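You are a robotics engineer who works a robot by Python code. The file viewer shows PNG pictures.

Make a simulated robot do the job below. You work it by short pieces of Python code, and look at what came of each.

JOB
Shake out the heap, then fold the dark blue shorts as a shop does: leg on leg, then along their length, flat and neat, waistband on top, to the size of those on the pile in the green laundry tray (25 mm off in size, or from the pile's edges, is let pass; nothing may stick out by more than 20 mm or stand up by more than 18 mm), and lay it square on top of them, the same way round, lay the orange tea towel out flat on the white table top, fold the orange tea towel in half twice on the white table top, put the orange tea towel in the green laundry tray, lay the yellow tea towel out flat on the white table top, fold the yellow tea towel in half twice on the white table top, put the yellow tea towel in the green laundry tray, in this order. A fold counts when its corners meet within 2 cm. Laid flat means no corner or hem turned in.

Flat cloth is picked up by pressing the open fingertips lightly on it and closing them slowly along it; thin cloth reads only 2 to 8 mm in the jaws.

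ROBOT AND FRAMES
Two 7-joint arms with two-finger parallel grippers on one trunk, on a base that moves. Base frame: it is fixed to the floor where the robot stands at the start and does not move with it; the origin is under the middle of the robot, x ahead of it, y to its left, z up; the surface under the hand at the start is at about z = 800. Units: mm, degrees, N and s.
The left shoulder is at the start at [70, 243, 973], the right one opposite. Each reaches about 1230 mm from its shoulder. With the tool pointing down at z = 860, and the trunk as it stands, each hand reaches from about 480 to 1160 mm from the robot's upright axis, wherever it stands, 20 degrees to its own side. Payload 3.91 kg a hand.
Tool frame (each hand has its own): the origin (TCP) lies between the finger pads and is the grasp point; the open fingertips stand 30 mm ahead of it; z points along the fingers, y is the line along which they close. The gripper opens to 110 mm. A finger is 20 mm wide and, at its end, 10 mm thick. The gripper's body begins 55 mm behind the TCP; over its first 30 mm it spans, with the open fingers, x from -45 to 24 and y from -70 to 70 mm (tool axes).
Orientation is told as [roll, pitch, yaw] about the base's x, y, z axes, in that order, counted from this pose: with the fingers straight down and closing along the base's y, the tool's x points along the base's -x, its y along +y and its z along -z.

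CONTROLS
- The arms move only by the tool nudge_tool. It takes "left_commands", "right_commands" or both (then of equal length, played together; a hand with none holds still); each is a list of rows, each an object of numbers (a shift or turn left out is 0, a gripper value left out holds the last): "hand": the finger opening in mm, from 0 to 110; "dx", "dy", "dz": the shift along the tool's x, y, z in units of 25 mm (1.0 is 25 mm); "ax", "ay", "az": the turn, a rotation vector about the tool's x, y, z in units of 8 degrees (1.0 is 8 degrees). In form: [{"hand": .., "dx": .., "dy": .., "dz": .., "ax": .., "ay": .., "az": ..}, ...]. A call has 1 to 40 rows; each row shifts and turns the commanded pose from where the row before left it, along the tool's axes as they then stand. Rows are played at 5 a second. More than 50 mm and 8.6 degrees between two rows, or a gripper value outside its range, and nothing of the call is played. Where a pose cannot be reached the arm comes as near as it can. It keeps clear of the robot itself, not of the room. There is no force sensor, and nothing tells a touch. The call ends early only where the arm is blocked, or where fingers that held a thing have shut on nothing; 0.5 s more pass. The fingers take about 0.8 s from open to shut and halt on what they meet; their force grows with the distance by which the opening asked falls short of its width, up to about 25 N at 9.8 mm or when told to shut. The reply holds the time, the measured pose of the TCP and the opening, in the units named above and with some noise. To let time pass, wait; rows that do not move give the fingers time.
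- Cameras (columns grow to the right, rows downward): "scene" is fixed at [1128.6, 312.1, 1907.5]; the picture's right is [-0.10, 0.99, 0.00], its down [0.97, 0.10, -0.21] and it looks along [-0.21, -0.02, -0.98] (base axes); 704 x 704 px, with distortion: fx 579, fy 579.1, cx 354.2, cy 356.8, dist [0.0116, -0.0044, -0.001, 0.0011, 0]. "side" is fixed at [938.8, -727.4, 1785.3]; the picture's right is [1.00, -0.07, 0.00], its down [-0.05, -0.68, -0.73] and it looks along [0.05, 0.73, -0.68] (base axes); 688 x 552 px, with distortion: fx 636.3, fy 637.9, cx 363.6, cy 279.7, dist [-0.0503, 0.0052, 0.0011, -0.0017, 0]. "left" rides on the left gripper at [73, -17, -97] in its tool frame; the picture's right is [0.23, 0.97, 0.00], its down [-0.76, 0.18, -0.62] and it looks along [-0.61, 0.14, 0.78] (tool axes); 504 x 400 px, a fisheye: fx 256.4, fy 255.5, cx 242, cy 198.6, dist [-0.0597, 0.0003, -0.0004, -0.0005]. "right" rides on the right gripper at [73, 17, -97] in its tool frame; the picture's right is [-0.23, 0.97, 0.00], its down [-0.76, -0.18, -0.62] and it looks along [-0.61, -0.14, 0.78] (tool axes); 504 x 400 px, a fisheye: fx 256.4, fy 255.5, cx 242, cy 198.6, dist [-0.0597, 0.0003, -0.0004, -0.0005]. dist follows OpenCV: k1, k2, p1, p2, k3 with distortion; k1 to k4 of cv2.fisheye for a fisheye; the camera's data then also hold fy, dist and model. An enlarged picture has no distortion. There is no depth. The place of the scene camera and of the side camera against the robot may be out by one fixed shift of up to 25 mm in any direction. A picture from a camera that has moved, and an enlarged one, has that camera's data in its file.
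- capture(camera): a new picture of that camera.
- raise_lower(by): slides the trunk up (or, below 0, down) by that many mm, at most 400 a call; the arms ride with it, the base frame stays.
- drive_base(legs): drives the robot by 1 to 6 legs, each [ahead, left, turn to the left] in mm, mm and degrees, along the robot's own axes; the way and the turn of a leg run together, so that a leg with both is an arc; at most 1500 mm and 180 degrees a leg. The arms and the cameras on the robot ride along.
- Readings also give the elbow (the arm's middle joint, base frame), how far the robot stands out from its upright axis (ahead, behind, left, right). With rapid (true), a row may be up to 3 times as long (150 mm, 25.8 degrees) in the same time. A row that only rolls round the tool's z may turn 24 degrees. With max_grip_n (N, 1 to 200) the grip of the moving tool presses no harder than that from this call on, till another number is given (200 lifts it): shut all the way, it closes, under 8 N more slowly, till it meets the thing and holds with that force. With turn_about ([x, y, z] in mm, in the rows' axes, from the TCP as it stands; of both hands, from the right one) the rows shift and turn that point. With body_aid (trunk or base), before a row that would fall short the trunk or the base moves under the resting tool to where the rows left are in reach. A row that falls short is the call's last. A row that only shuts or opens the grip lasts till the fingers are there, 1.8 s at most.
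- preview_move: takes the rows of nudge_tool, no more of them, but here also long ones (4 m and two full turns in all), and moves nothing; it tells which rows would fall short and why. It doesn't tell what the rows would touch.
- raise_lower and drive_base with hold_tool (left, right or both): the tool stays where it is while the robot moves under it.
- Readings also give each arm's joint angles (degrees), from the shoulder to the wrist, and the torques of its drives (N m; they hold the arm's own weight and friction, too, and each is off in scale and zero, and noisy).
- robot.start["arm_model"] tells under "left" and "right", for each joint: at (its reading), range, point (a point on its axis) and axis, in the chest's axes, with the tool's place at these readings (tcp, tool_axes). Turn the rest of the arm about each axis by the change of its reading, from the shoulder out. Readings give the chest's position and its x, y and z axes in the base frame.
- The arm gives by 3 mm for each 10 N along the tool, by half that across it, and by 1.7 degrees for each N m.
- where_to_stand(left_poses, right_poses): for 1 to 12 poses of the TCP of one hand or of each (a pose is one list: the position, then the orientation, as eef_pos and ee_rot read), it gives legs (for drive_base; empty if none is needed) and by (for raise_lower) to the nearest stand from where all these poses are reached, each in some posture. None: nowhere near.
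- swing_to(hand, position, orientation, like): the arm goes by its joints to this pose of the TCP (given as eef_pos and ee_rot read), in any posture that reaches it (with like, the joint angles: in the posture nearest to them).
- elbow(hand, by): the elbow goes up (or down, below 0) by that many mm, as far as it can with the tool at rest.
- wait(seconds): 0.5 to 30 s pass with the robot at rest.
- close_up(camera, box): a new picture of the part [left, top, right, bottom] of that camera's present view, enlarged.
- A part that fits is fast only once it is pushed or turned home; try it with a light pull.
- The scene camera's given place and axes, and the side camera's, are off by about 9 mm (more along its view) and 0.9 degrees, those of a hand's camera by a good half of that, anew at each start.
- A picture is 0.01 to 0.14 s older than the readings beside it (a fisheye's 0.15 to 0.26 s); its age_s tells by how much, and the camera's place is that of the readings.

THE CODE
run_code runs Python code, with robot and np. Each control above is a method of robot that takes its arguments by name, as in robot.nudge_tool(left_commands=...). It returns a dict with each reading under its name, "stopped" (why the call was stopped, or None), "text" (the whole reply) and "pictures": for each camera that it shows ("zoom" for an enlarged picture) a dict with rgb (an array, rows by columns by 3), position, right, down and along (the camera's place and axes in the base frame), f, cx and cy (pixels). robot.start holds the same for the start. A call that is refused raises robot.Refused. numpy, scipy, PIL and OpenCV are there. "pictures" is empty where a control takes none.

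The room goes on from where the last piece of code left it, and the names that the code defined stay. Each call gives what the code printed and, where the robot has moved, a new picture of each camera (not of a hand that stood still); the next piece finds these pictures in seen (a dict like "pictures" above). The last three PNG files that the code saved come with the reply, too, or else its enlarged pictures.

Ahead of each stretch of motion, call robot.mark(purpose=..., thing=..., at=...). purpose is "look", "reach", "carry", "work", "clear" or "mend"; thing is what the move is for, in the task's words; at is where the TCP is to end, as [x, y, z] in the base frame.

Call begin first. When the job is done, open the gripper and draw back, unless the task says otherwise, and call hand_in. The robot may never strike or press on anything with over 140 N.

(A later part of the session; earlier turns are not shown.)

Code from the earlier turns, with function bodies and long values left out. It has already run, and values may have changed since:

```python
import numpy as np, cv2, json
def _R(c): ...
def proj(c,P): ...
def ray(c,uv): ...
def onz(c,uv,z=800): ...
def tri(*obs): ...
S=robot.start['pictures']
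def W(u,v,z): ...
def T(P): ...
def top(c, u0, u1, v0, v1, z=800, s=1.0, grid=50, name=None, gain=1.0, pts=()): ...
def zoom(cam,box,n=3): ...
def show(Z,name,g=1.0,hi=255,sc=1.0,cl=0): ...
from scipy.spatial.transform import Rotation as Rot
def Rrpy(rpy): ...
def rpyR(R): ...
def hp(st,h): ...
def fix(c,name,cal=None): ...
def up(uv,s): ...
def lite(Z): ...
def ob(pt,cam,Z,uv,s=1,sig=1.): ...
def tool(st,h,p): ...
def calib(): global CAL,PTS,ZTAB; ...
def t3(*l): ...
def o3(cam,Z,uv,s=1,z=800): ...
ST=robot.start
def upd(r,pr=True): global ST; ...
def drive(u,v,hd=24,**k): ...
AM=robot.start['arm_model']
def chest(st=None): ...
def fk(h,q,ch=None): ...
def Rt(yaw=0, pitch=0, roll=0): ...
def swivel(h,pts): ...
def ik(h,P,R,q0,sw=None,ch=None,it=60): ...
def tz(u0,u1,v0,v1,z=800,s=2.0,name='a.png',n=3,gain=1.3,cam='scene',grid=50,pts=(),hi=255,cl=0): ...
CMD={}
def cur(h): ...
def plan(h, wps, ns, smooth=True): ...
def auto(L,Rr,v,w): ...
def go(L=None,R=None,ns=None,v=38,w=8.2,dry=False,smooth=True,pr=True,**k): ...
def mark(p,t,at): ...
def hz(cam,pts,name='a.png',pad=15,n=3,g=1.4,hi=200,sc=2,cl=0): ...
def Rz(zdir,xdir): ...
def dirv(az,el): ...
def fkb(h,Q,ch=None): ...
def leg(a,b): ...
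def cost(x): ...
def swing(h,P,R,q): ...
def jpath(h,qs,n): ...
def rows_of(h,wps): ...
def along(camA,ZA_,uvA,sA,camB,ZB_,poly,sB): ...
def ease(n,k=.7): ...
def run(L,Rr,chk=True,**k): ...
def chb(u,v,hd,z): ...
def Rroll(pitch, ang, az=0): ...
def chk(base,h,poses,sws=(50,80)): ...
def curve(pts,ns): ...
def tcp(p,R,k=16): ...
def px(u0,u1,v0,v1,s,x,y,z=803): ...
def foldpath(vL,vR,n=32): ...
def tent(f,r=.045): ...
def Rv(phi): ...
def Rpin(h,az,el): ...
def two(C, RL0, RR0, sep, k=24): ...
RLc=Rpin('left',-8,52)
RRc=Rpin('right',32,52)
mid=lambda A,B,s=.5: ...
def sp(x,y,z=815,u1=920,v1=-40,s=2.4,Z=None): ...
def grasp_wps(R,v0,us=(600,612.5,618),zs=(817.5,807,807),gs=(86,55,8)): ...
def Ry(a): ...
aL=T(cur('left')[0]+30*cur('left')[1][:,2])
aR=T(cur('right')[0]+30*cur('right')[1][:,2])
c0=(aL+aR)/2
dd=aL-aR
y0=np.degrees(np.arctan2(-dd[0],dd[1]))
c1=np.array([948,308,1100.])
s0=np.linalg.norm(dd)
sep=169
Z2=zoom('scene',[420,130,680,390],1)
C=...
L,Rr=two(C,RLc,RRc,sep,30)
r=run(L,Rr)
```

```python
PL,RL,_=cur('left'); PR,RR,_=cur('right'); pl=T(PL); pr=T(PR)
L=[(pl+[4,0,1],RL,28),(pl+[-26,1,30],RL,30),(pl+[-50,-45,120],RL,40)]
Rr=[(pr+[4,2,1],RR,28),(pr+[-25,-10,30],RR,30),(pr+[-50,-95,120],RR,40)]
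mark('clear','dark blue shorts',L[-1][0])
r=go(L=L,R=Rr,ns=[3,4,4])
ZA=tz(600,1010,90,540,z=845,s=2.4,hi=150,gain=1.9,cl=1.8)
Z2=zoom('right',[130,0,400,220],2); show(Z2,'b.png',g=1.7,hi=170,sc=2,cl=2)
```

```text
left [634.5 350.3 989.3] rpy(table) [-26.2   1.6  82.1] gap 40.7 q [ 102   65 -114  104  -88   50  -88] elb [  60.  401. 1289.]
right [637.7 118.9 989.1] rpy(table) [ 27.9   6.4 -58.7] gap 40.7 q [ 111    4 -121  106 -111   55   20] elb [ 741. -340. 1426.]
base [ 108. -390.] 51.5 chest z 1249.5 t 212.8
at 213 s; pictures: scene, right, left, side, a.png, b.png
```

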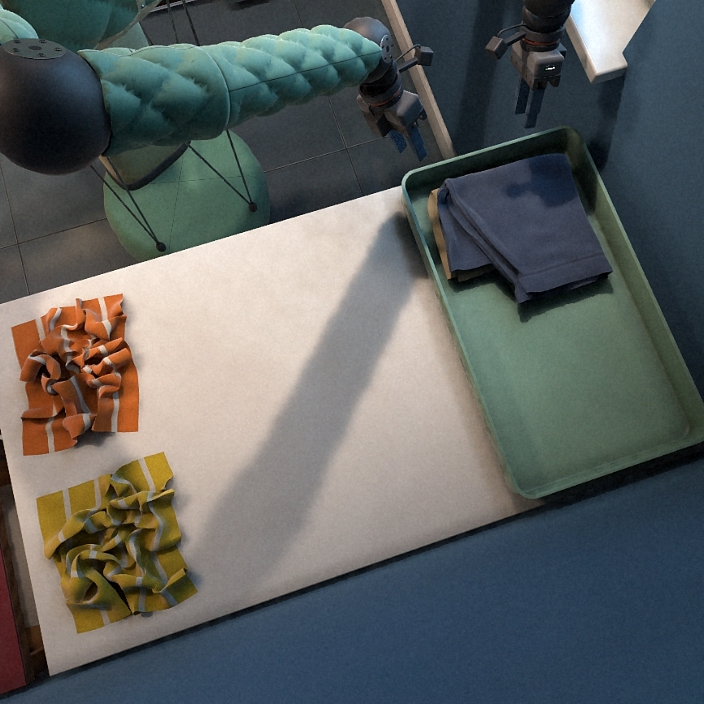

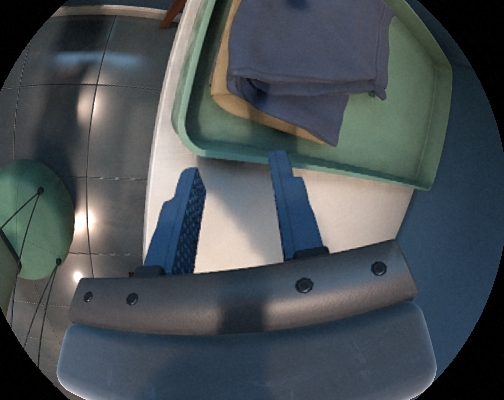

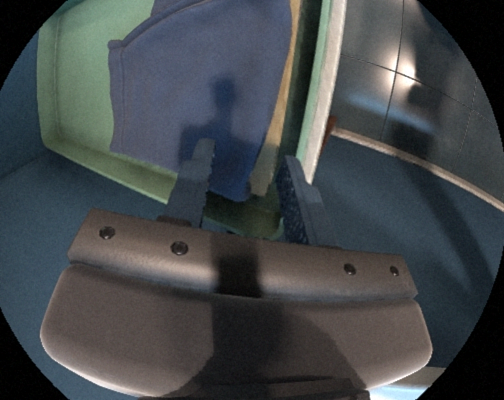

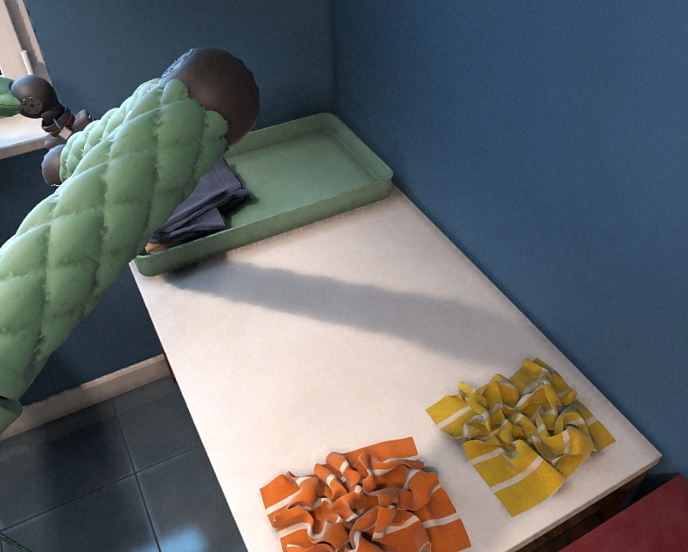

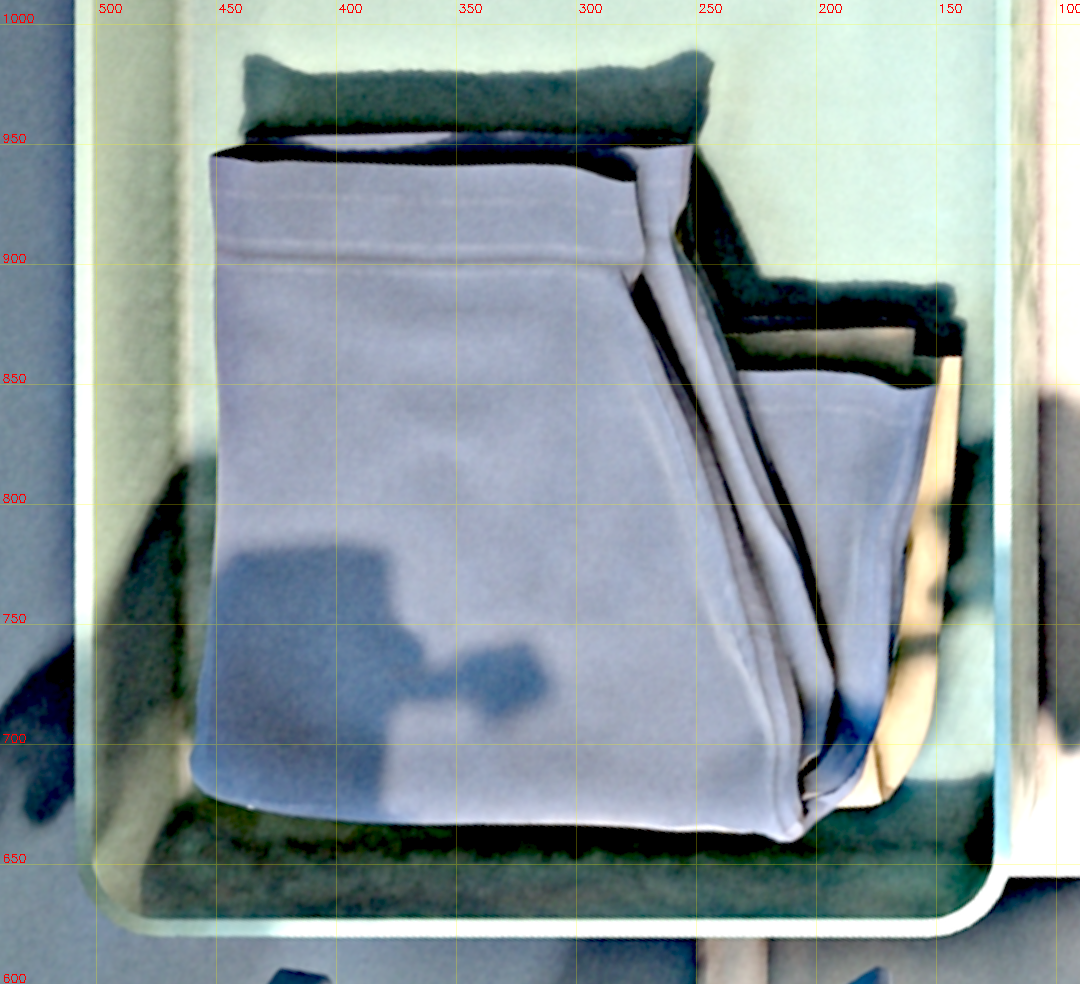

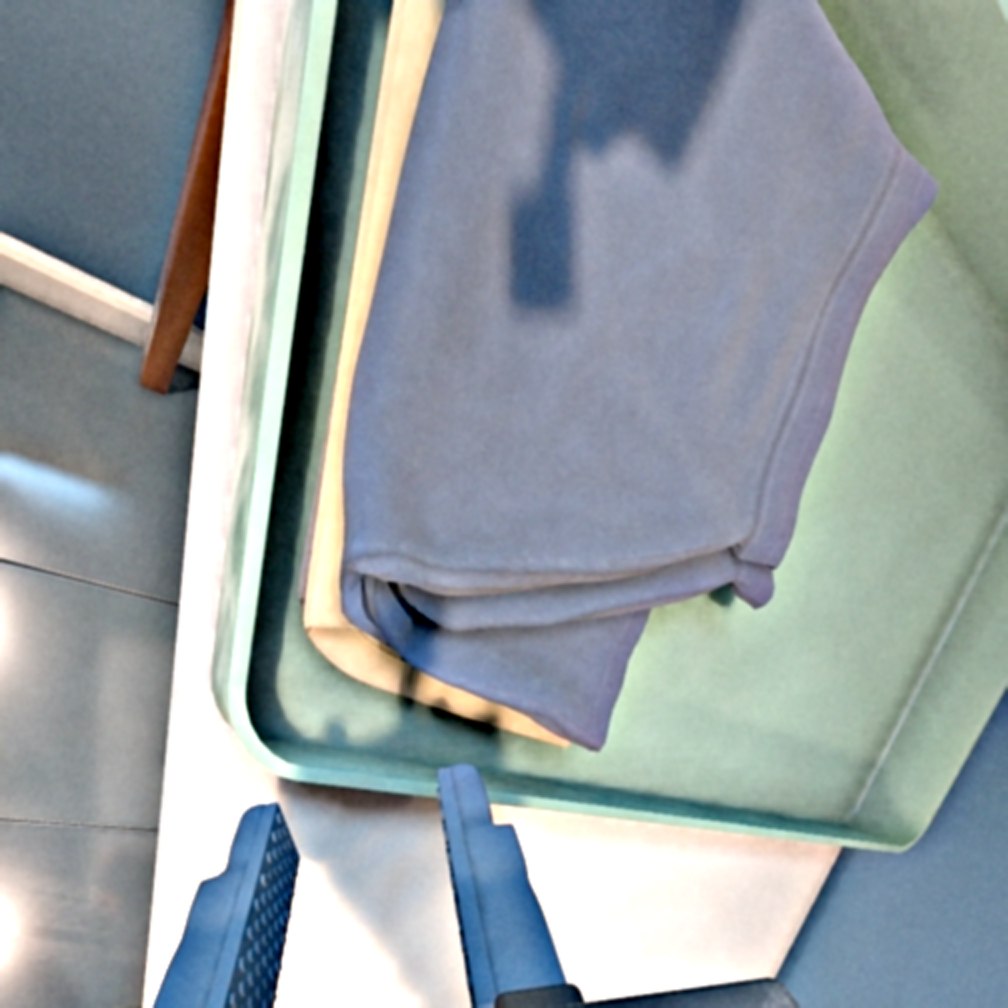

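```python
Z1=zoom('left',[90,0,310,220],3); show(Z1,'a.png',g=1.8,hi=150,sc=2,cl=2.5)
Z2=zoom('right',[200,30,400,150],3); show(Z2,'b.png',g=1.7,hi=160,sc=2.4,cl=2.5)
Z4=zoom('scene',[420,140,620,320],5); show(Z4,'c.png',g=1.9,hi=140,sc=1.7,cl=2.5)
```

```text
at 213 s; pictures: a.png, b.png, c.png
```

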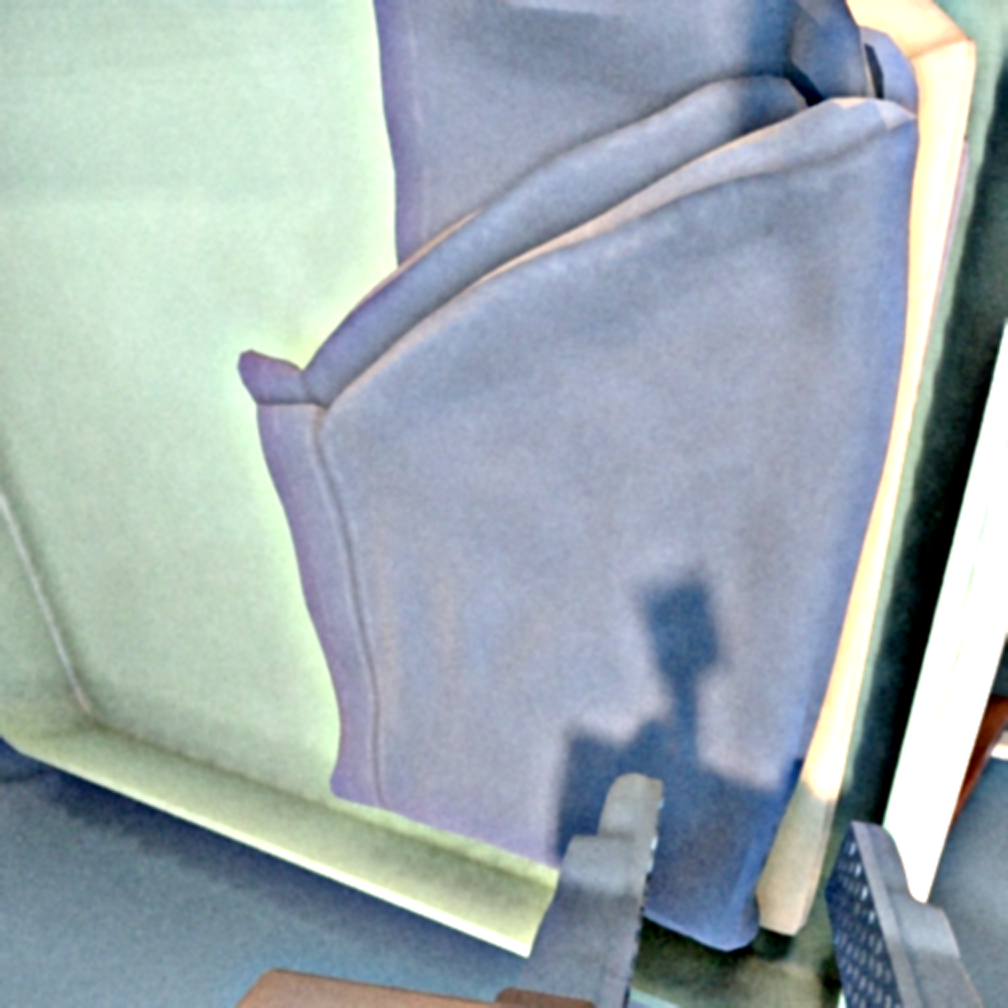

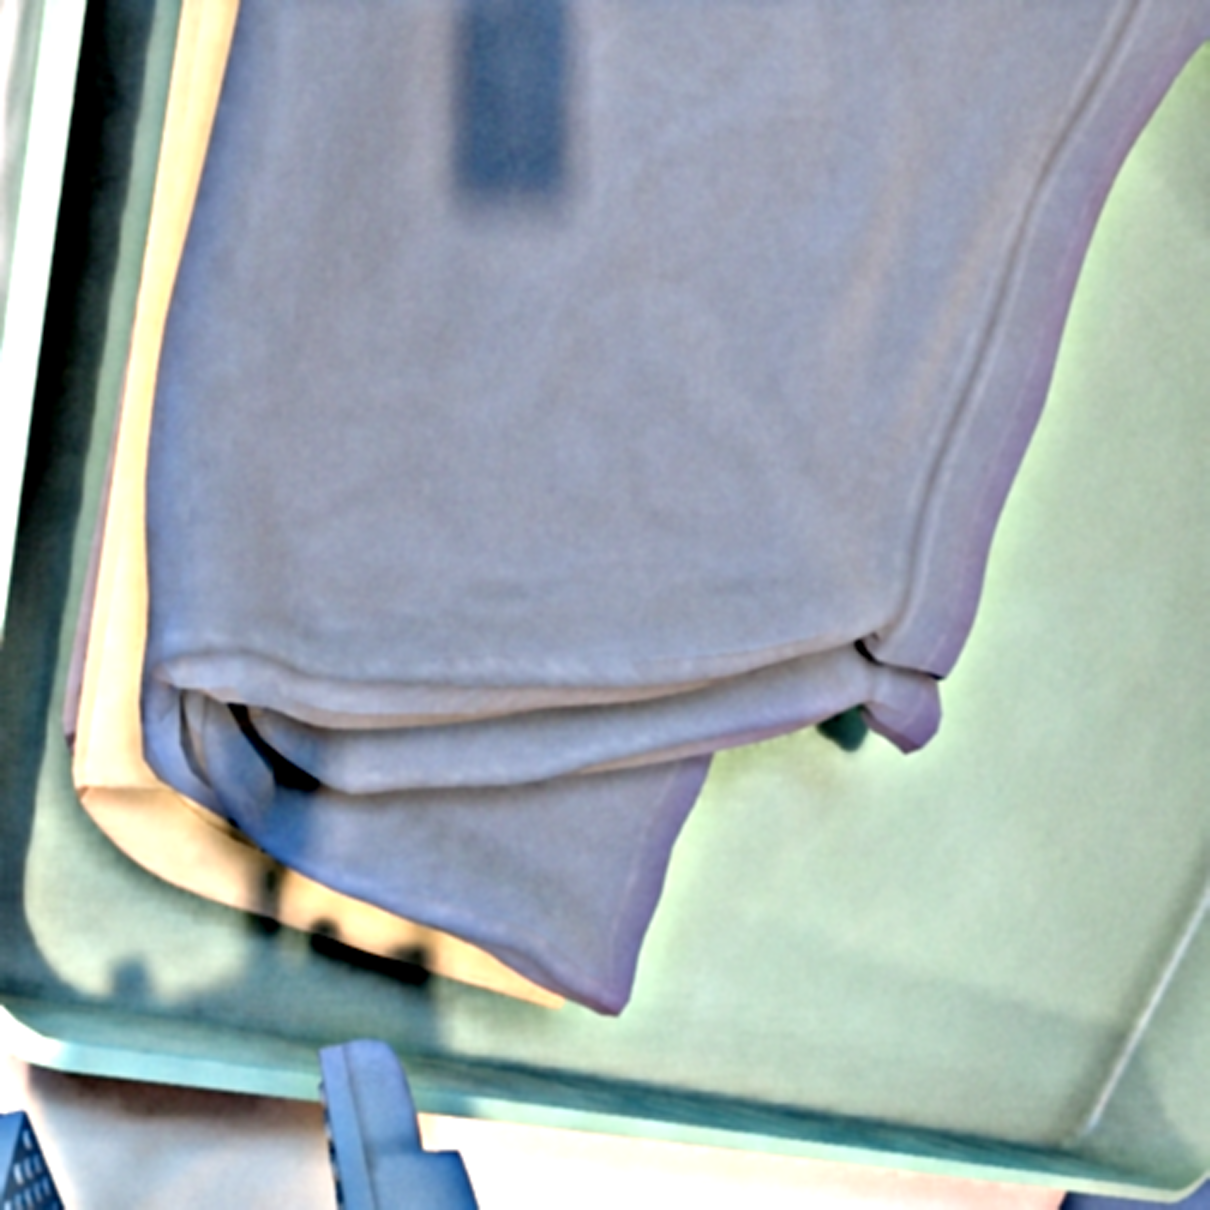

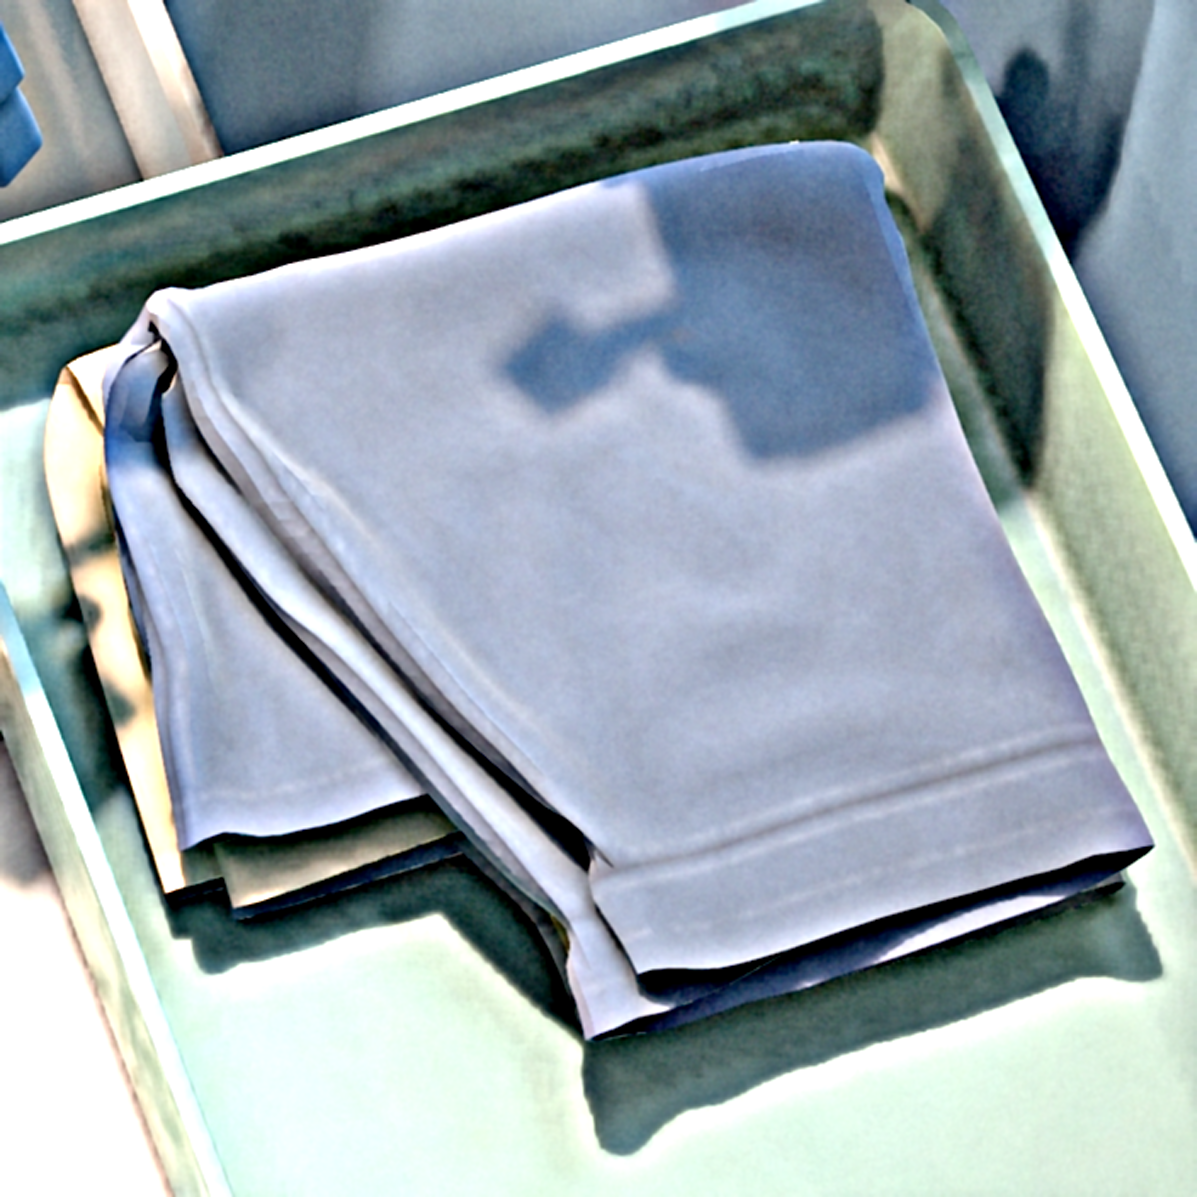

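```python
seam=[(165,300),(190,345),(215,385),(270,450),(330,520),(385,590),(440,660),(500,735),(560,805),(610,862)]
for p in [(165,672),(230,650),(300,672),(450,680),(650,675),(800,645)]: print('seam',p,along('right',Z2,p,2.4,'scene',Z4,seam,1.7))
print('cam shadow',t3(('scene',Z4,(497,365),1.7),('right',Z2,(455,205),2.4),('left',Z1,(698,572),2)),t3(('scene',Z4,(553,418),1.7),('right',Z2,(570,205),2.4),('left',Z1,(640,592),2)))
print('hand shadow',t3(('scene',Z4,(755,455),1.7),('left',Z1,(565,735),2)))
print('waist top R',t3(('scene',Z4,(638,972),1.7),('right',Z2,(945,678),2.4),('left',Z1,(258,403),2)))
print('waist low R',t3(('scene',Z4,(590,1036),1.7),('right',Z2,(915,750),2.4),('left',Z1,(247,351),2)))
print('waist L',t3(('scene',Z4,(1152,847),1.7),('left',Z1,(332,793),2)))
print('band R',t3(('scene',Z4,(610,868),1.7),('right',Z2,(880,635),2.4),('left',Z1,(326,410),2)))
print('hem',t3(('scene',Z4,(184,847),1.7),('right',Z2,(617,1012),2.4)))
print('pile corner',t3(('scene',Z4,(68,368),1.7),('right',Z2,(82,790),2.4),('left',Z1,(965,40),2)))
band=[(610,868),(700,868),(800,833),(900,792),(1000,757),(1095,740)]
for p in[(322,450),(345,530),(368,640),(380,720),(383,800)]: print('band',along('left',Z1,p,2,'scene',Z4,band,1.7))
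print('fold L',t3(('scene',Z4,(868,152),1.7),('left',Z1,(735,945),2)))
```

```text
seam (165, 672) (array([672.9, 203.9, 864.9]), 1.2, array([165., 300.]))
seam (230, 650) (array([692.3, 213.3, 851.9]), 0.0, array([201., 363.]))
seam (300, 672) (array([706.3, 212. , 861.1]), 0.1, array([217., 388.]))
seam (450, 680) (array([740.2, 218.7, 870.8]), 0.1, array([278., 459.]))
seam (650, 675) (array([797.3, 235.1, 873.7]), 0.0, array([390., 596.]))
seam (800, 645) (array([860.8, 260.6, 861.5]), 0.0, array([525., 764.]))
cam shadow (array([723., 307., 852.]), [0.3, 0.6, 0.8]) (array([747., 317., 854.]), [0.4, 2.7, 2.9])
hand shadow (array([780., 377., 853.]), [0.3, 0.3])
waist top R (array([935., 273., 854.]), [0.2, 2.7, 2.8])
waist low R (array([949., 254., 844.]), [0.6, 3.0, 2.8])
waist L (array([947., 449., 849.]), [0.4, 0.4])
band R (array([899., 275., 853.]), [2.7, 2.8, 4.8])
hem (array([850., 151., 850.]), [1.5, 1.5])
pile corner (array([670., 178., 828.]), [0.9, 1.5, 1.4])
band (array([901.6, 285.5, 850.6]), 0.3, array([632., 868.]))
band (array([906.2, 315.1, 842.8]), 0.2, array([717., 862.]))
band (array([903.9, 360.7, 842.5]), 0.2, array([842., 816.]))
band (array([902.2, 398.6, 845.1]), 0.0, array([950., 774.]))
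band (array([906.2, 442.3, 848.8]), 0.2, array([1083.,  742.]))
fold L (array([690., 453., 854.]), [1.1, 1.1])
at 213 s; pictures: none, as the robot has not moved
```

```python
seamL=[(915,120),(800,170),(700,195),(600,235),(480,300),(326,410)]
for p in seamL[:-1]: print('seam',p,along('left',Z1,p,2,'scene',Z4,seam,1.7),along('left',Z1,p,2,'right',Z2,[(160,675),(230,650),(300,672),(450,680),(650,675),(800,645),(880,625)],2.4)[:2])
mark('reach','orange tea towel',(954,-143,989))
r=drive(250,-350,24); CMD.clear()
Z3=zoom('side',[100,130,280,280],4); show(Z3,'c.png',g=1.8,hi=150,sc=2,cl=2)
```

```text
seam (915, 120) (array([669.8, 205.4, 860.5]), 1.8, array([165., 300.])) (array([671.4, 203. , 859.2]), 2.3)
seam (800, 170) (array([697.4, 211.3, 858.7]), 0.1, array([205., 368.])) (array([696.5, 211.8, 860.6]), 0.0)
seam (700, 195) (array([723.4, 216.7, 863.5]), 0.1, array([249., 426.])) (array([724.6, 216.1, 860.9]), 0.2)
seam (600, 235) (array([753.1, 225.2, 866.6]), 0.1, array([308., 494.])) (array([756.7, 224. , 861.2]), 0.0)
seam (480, 300) (array([799.1, 239.8, 865.5]), 0.1, array([399., 608.])) (array([806.3, 238.4, 858. ]), 0.4)
left [1064.8   50.8  988.8] rpy(table) [-26.1   1.6  53.8] gap 40.7 q [ 102   65 -114  104  -88   50  -88] elb [ 583.  369. 1289.]
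right [ 957.8 -154.1  988.1] rpy(table) [ 27.9   6.4 -87.1] gap 40.7 q [ 111    4 -121  106 -111   55   20] elb [ 831. -607. 1426.]
base [ 253. -346.] 23.2 chest z 1249.4 t 215.5
at 215 s; pictures: scene, right, left, side, c.png
```

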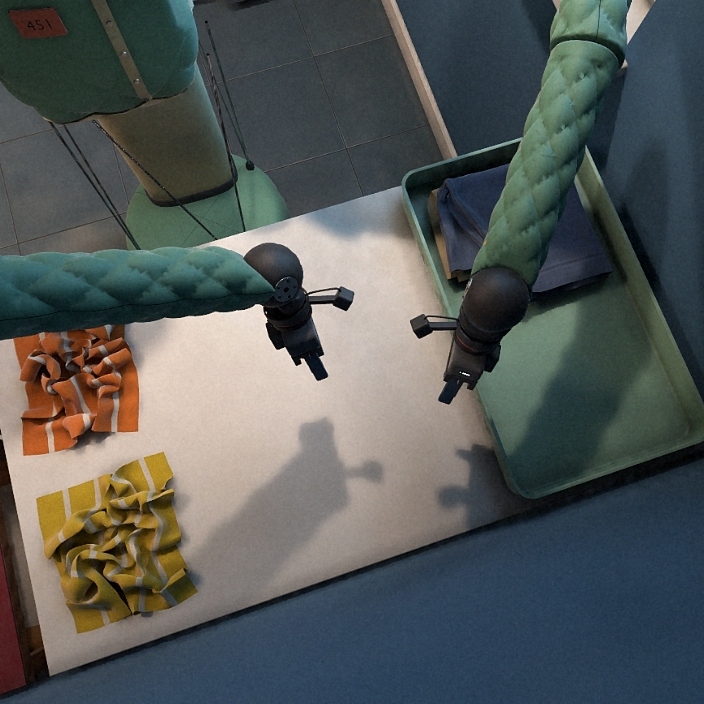

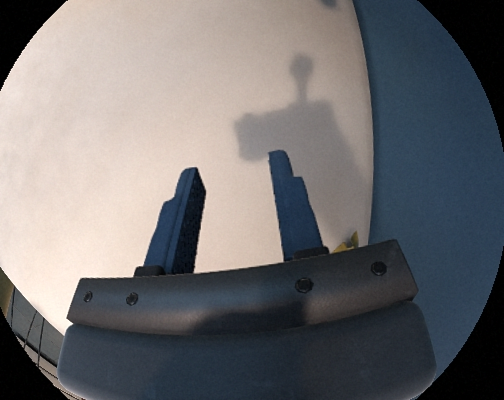

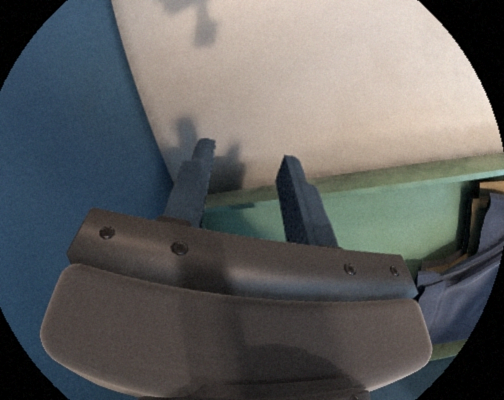

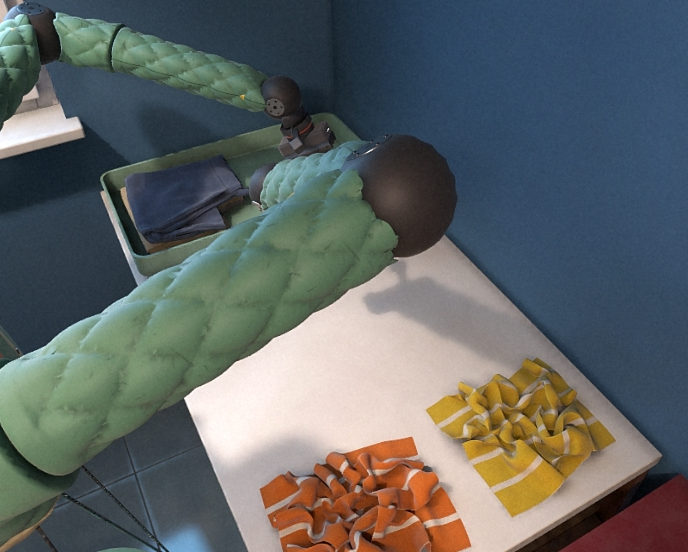

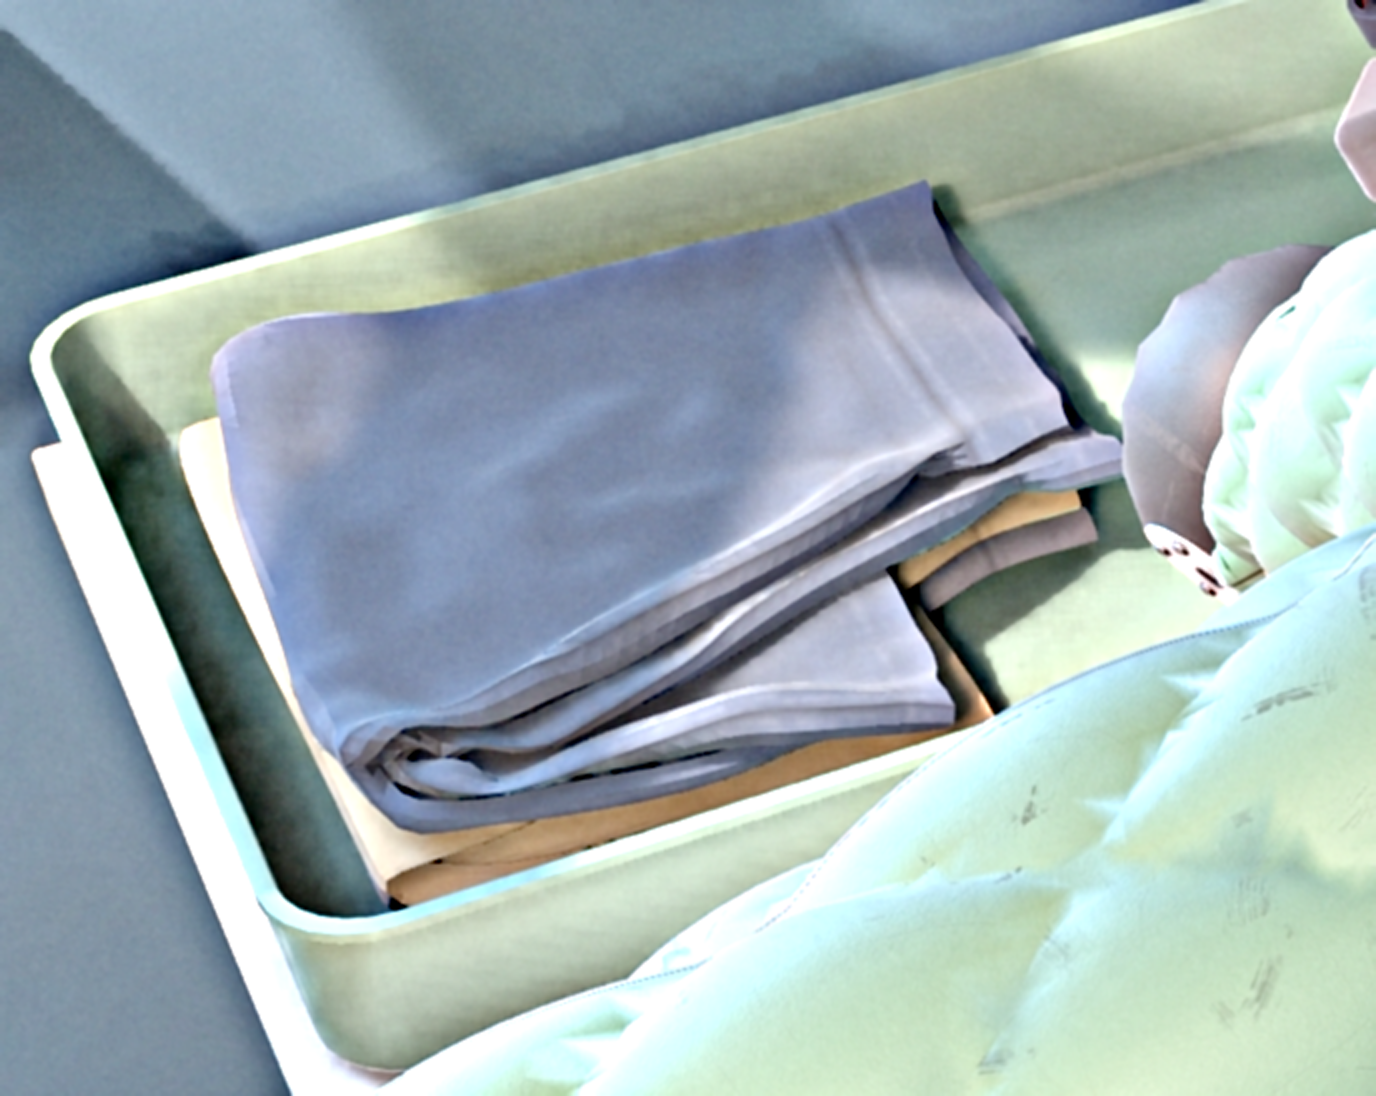

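```python
tz(600,1340,-780,-400,z=805,s=1.6,name='a.png')
```

```text
<lambda> (A, B, s=0.5)
at 215 s; pictures: a.png
```

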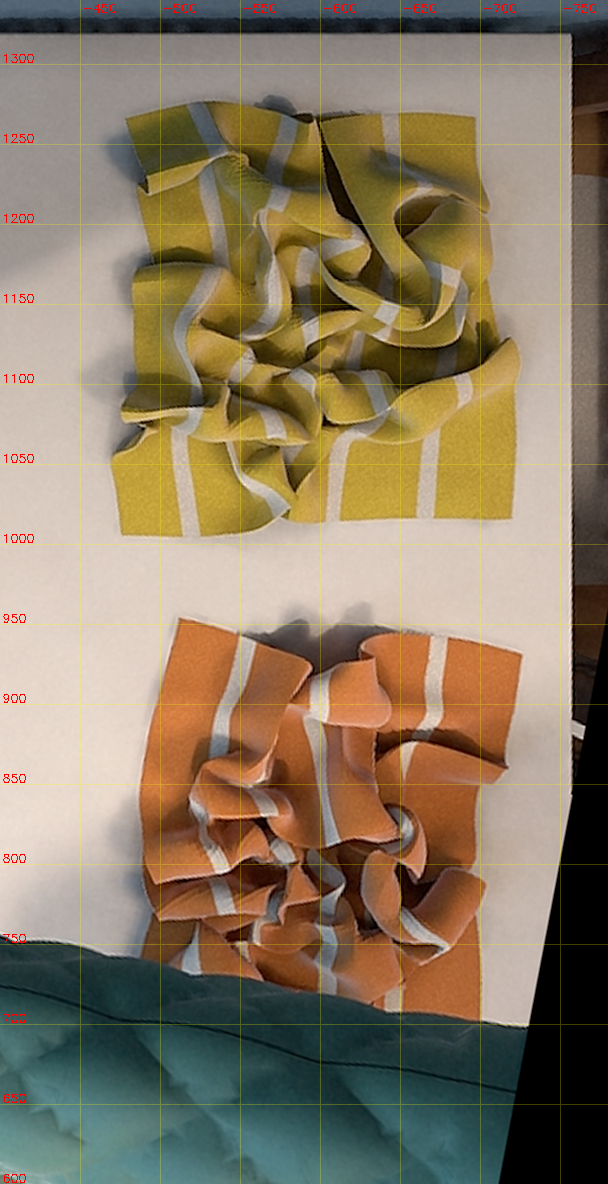

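```python
from PIL import Image
for c in ['scene','side','left']:
    Z=robot.capture(camera=c)['pictures'][c]
    Image.fromarray(Z['rgb']).save(c+'.png')
```

```text
at 215 s; pictures: scene.png, side.png, left.png
```

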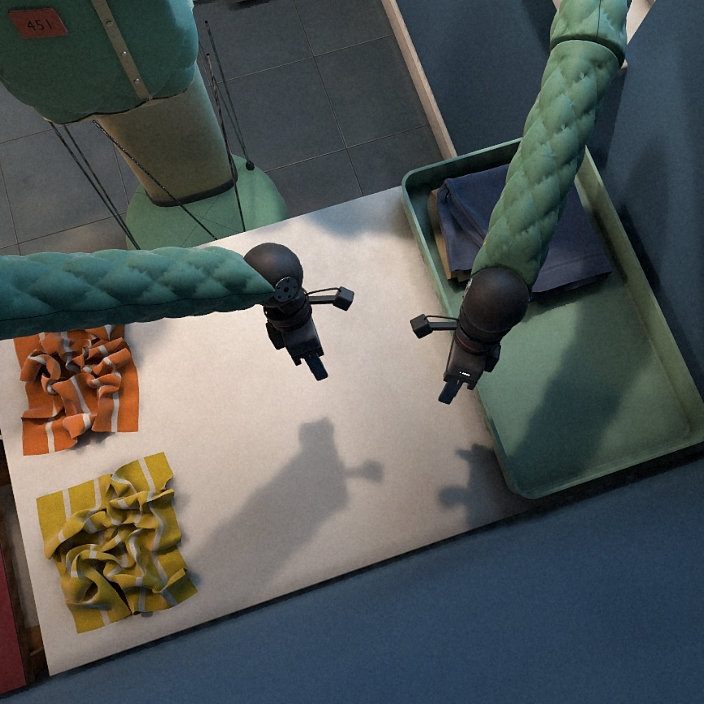

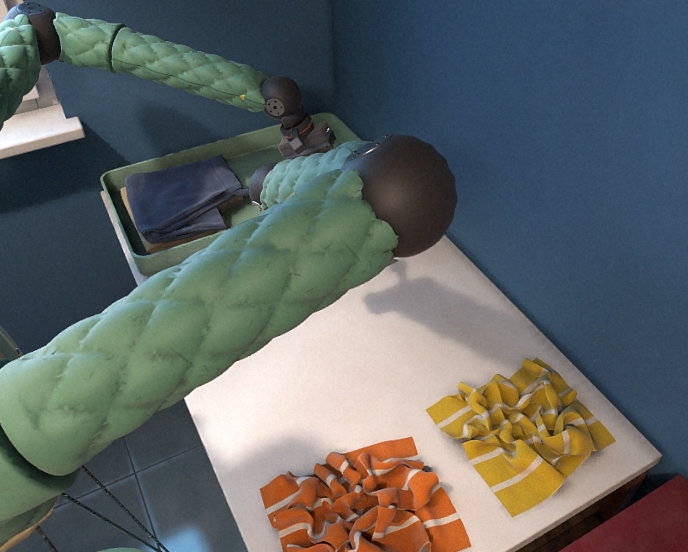

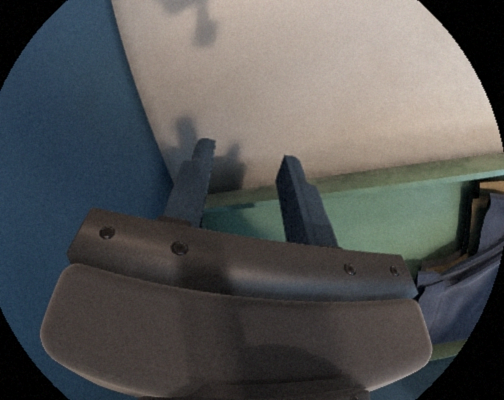

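```python
top(fix(S['scene'],'scene'),620,1000,-780,-420,z=801,s=2.2,name='a.png',gain=1.2)
Z=zoom('side',[90,130,290,280]); show(Z,'b.png',g=1.5)
Z=zoom('left',[404,150,504,320]); show(Z,'c.png',g=1.8)
```

```text
at 215 s; pictures: a.png, b.png, c.png
```

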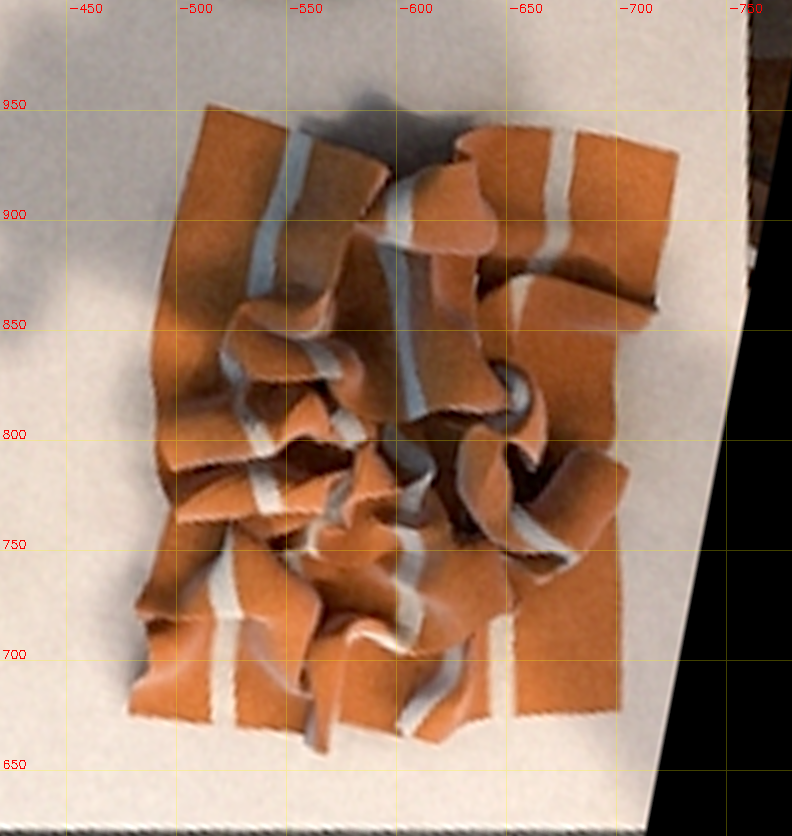

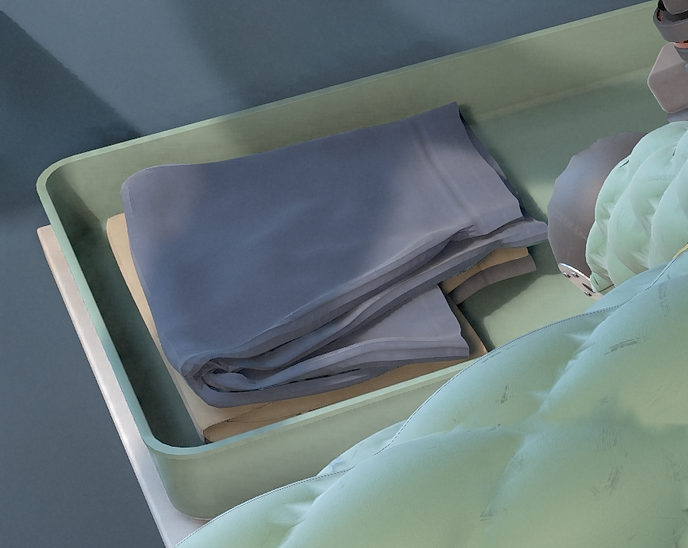

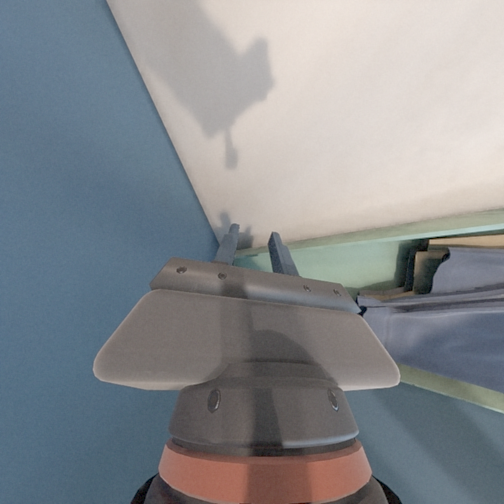

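```python
print(np.array(AM['left']['range']).tolist(),np.array(AM['right']['range']).tolist())
for h in('left','right'):
    print(h,'swivel now',round(swivel(h,fk(h,np.array(ST[h+'_joint angles']),chb(253,-346,-0.8,1249))[2])), T(fk(h,np.array(ST[h+'_joint angles']),chb(253,-346,-0.8,1249))[2][0]).round())
b=(253,-346,-0.8,1249)
print('left cam inward')
chk(b,'left',[((939,-510,830),Rt(-13)),((1090,-40,1180),Rt(90,20)),((790,10,830),Rt(90,40))],sws=(55,75))
print('left cam outward')
chk(b,'left',[((939,-510,830),Rt(167)),((1090,-40,1180),Rt(270,20)),((790,10,830),Rt(270,40)),((1085,20,830),Rt(180)),((1085,-430,830),Rt(180,0,35)),((790,-220,830),Rt(270)),((1090,-220,830),Rt(270,-30))],sws=(55,75))
print('right')
chk(b,'right',[((691,-480,830),Rt(172)),((1090,-370,1180),Rt(270,20)),((790,-420,830),Rt(270,40)),((800,20,830),Rt(180)),((800,-430,830),Rt(180,0,35)),((790,-415,830),Rt(270)),((1090,-415,830),Rt(270,-30))],sws=(55,75))
Z=zoom('side',[240,430,400,552]); show(Z,'b.png',g=1.2)
```

```text
[[-66.0, 170.0], [-23.0, 147.0], [-147.0, 147.0], [2.0, 144.0], [-164.0, 164.0], [-115.0, 115.0], [-172.0, 172.0]] [[-66.0, 170.0], [-23.0, 147.0], [-147.0, 147.0], [2.0, 144.0], [-164.0, 164.0], [-115.0, 115.0], [-172.0, 172.0]]
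left swivel now 78 [ 325. -191. 1250.]
right swivel now 55 [ 321. -503. 1250.]
left cam inward
   left 55 ([99, 3, -128, 93, -80, 52, -109], np.float64(0.0), [864, -115, 1319])
   left 55 ([135, 42, -142, 102, -76, 54, -42], np.float64(0.0), [644, 239, 1525])
   left 55 ([112, 66, -147, 138, -164, 55, 20], np.float64(0.4), [567, 377, 1315])
   left 75 ([87, 10, -112, 93, -94, 67, -108], np.float64(0.0), [865, -54, 1213])
   left 75 ([118, 52, -116, 102, -89, 70, -40], np.float64(0.0), [657, 296, 1407])
   left 75 ([64, 78, -105, 137, -164, 59, -3], np.float64(0.08), [460, 417, 1180])
left cam outward
   left 55 ([99, 3, -128, 93, -80, 52, 72], np.float64(0.0), [864, -115, 1319])
   left 55 ([135, 42, -142, 102, -76, 54, 138], np.float64(0.0), [644, 239, 1525])
   left 55 ([111, 66, -147, 138, -164, 56, 172], np.float64(0.49), [569, 377, 1311])
   left 55 ([101, 43, -136, 88, -77, 54, 38], np.float64(0.0), [741, 240, 1310])
   left 55 ([92, -4, -128, 66, -85, 89, 68], np.float64(0.0), [864, -175, 1249])
   left 55 ([105, 32, -139, 127, -105, 50, 172], np.float64(0.24), [791, 158, 1349])
   left 55 ([93, 19, -129, 68, -50, 80, 125], np.float64(0.0), [849, 40, 1259])
   left 75 ([87, 10, -112, 93, -94, 67, 72], np.float64(0.0), [865, -54, 1213])
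   left 75 ([118, 52, -116, 102, -89, 70, 140], np.float64(0.0), [657, 296, 1407])
   left 75 ([64, 79, -104, 137, -164, 58, 172], np.float64(0.09), [459, 417, 1180])
   left 75 ([85, 50, -109, 88, -92, 68, 39], np.float64(0.0), [704, 283, 1210])
   left 75 ([83, 2, -111, 66, -101, 100, 67], np.float64(0.0), [862, -132, 1173])
   left 75 ([88, 43, -119, 127, -110, 68, 172], np.float64(0.12), [747, 236, 1222])
   left 75 ([83, 25, -109, 68, -67, 90, 131], np.float64(0.0), [831, 81, 1180])
right
   right 55 ([104, 31, -141, 137, -117, 52, 117], np.float64(0.0), [785, -852, 1341])
   right 55 ([123, 21, -123, 97, -80, 61, -22], np.float64(0.0), [759, -764, 1515])
   right 55 ([98, 20, -141, 134, -156, 77, 46], np.float64(0.0), [831, -762, 1303])
   right 55 ([98, -19, -124, 86, -77, 54, 98], np.float64(0.0), [820, -389, 1308])
   right 55 ([102, 38, -141, 125, -104, 14, 84], np.float64(0.0), [753, -907, 1321])
   right 55 ([104, 24, -136, 124, -103, 50, 9], np.float64(0.0), [813, -792, 1349])
   right 55 ([92, 13, -129, 65, -48, 81, -54], np.float64(0.0), [853, -687, 1251])
   right 75 ([87, 43, -122, 137, -117, 69, 107], np.float64(0.0), [732, -939, 1215])
   right 75 ([108, 27, -103, 97, -93, 76, -21], np.float64(0.0), [791, -810, 1402])
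   right 75 ([84, 32, -125, 134, -159, 84, 28], np.float64(0.0), [785, -860, 1184])
   right 75 ([86, -13, -113, 86, -92, 68, 100], np.float64(0.0), [840, -442, 1209])
   right 75 ([84, 49, -118, 125, -102, 32, 74], np.float64(0.0), [693, -979, 1199])
   right 75 ([88, 34, -118, 124, -108, 67, 3], np.float64(0.0), [781, -873, 1223])
   right 75 ([83, 18, -109, 65, -65, 90, -48], np.float64(0.0), [839, -727, 1177])
at 215 s; pictures: b.png
```

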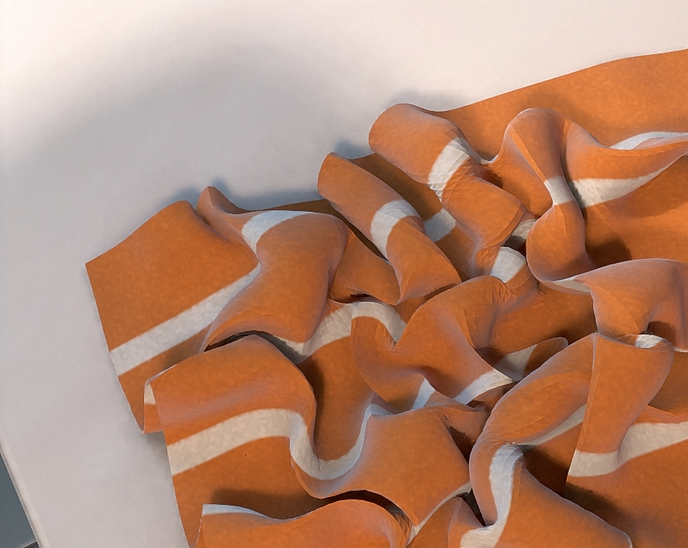

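```python
Zs=Z
c=fix(S['scene'],'scene')
uvNL=proj(c,W(676,-478,801)); print(uvNL)
print(o3('side',Zs,(86,263),1,801))
Zs2=zoom('side',[360,410,470,500]); show(Zs2,'b.png',g=1.2)
def clear_hands(L,Rr,ns):
    rl=plan('left',L,ns)[0]; rr=plan('right',Rr,ns)[0]
    def poses(h,rows):
        P,R,_=cur(h); out=[]
        for r in rows:
            P=P+R@np.array([r['dx'],r['dy'],r['dz']])*25; R=R@Rot.from_rotvec(np.radians(8*np.array([r['ax'],r['ay'],r['az']]))).as_matrix(); out.append((P,R))
        return out
    def balls(h,P,R):
        s=-1 if h=='left' else 1
        B=[((0,0,15),20),((0,0,-25),28),((-10,38,-72),38),((-10,-38,-72),38),((0,0,-125),42),((0,0,-190),48),((80,17*s,-105),27),((45,10*s,-125),18)]
        return [(P+R@np.array(p,float),r) for p,r in B]
    d=[]
    for (P,R),(Q,R2) in zip(poses('left',rl),poses('right',rr)):
        d.append(min(np.linalg.norm(a-b)-ra-rb for a,ra in balls('left',P,R) for b,rb in balls('right',Q,R2)))
    return np.round(d).astype(int)
RL=Rt(-12); RR=Rt(173)
L=[((1030,-190,965),mid(cur('left')[1],RL,.5),40),((945,-495,895),RL,40),((939,-510,862),RL,40)]
Rr=[((775,-345,955),mid(cur('right')[1],RR,.5),40),((693,-472,890),RR,40),((690,-480,862),RR,40)]
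ns=[8,9,3]
print(clear_hands(L,Rr,ns)); go(L,Rr,ns=ns,dry=True)
```

```text
[122.24285212 293.39009922]
[ 676.5 -477.5  801. ]
[ 76  85  92  99 103 106 106 103  97  88  78  67  57  50  44  41  39  38
  36  36]
rows [8, 9, 3] max step 44.8
every row is in reach
at 215 s; pictures: scene, side, b.png
```

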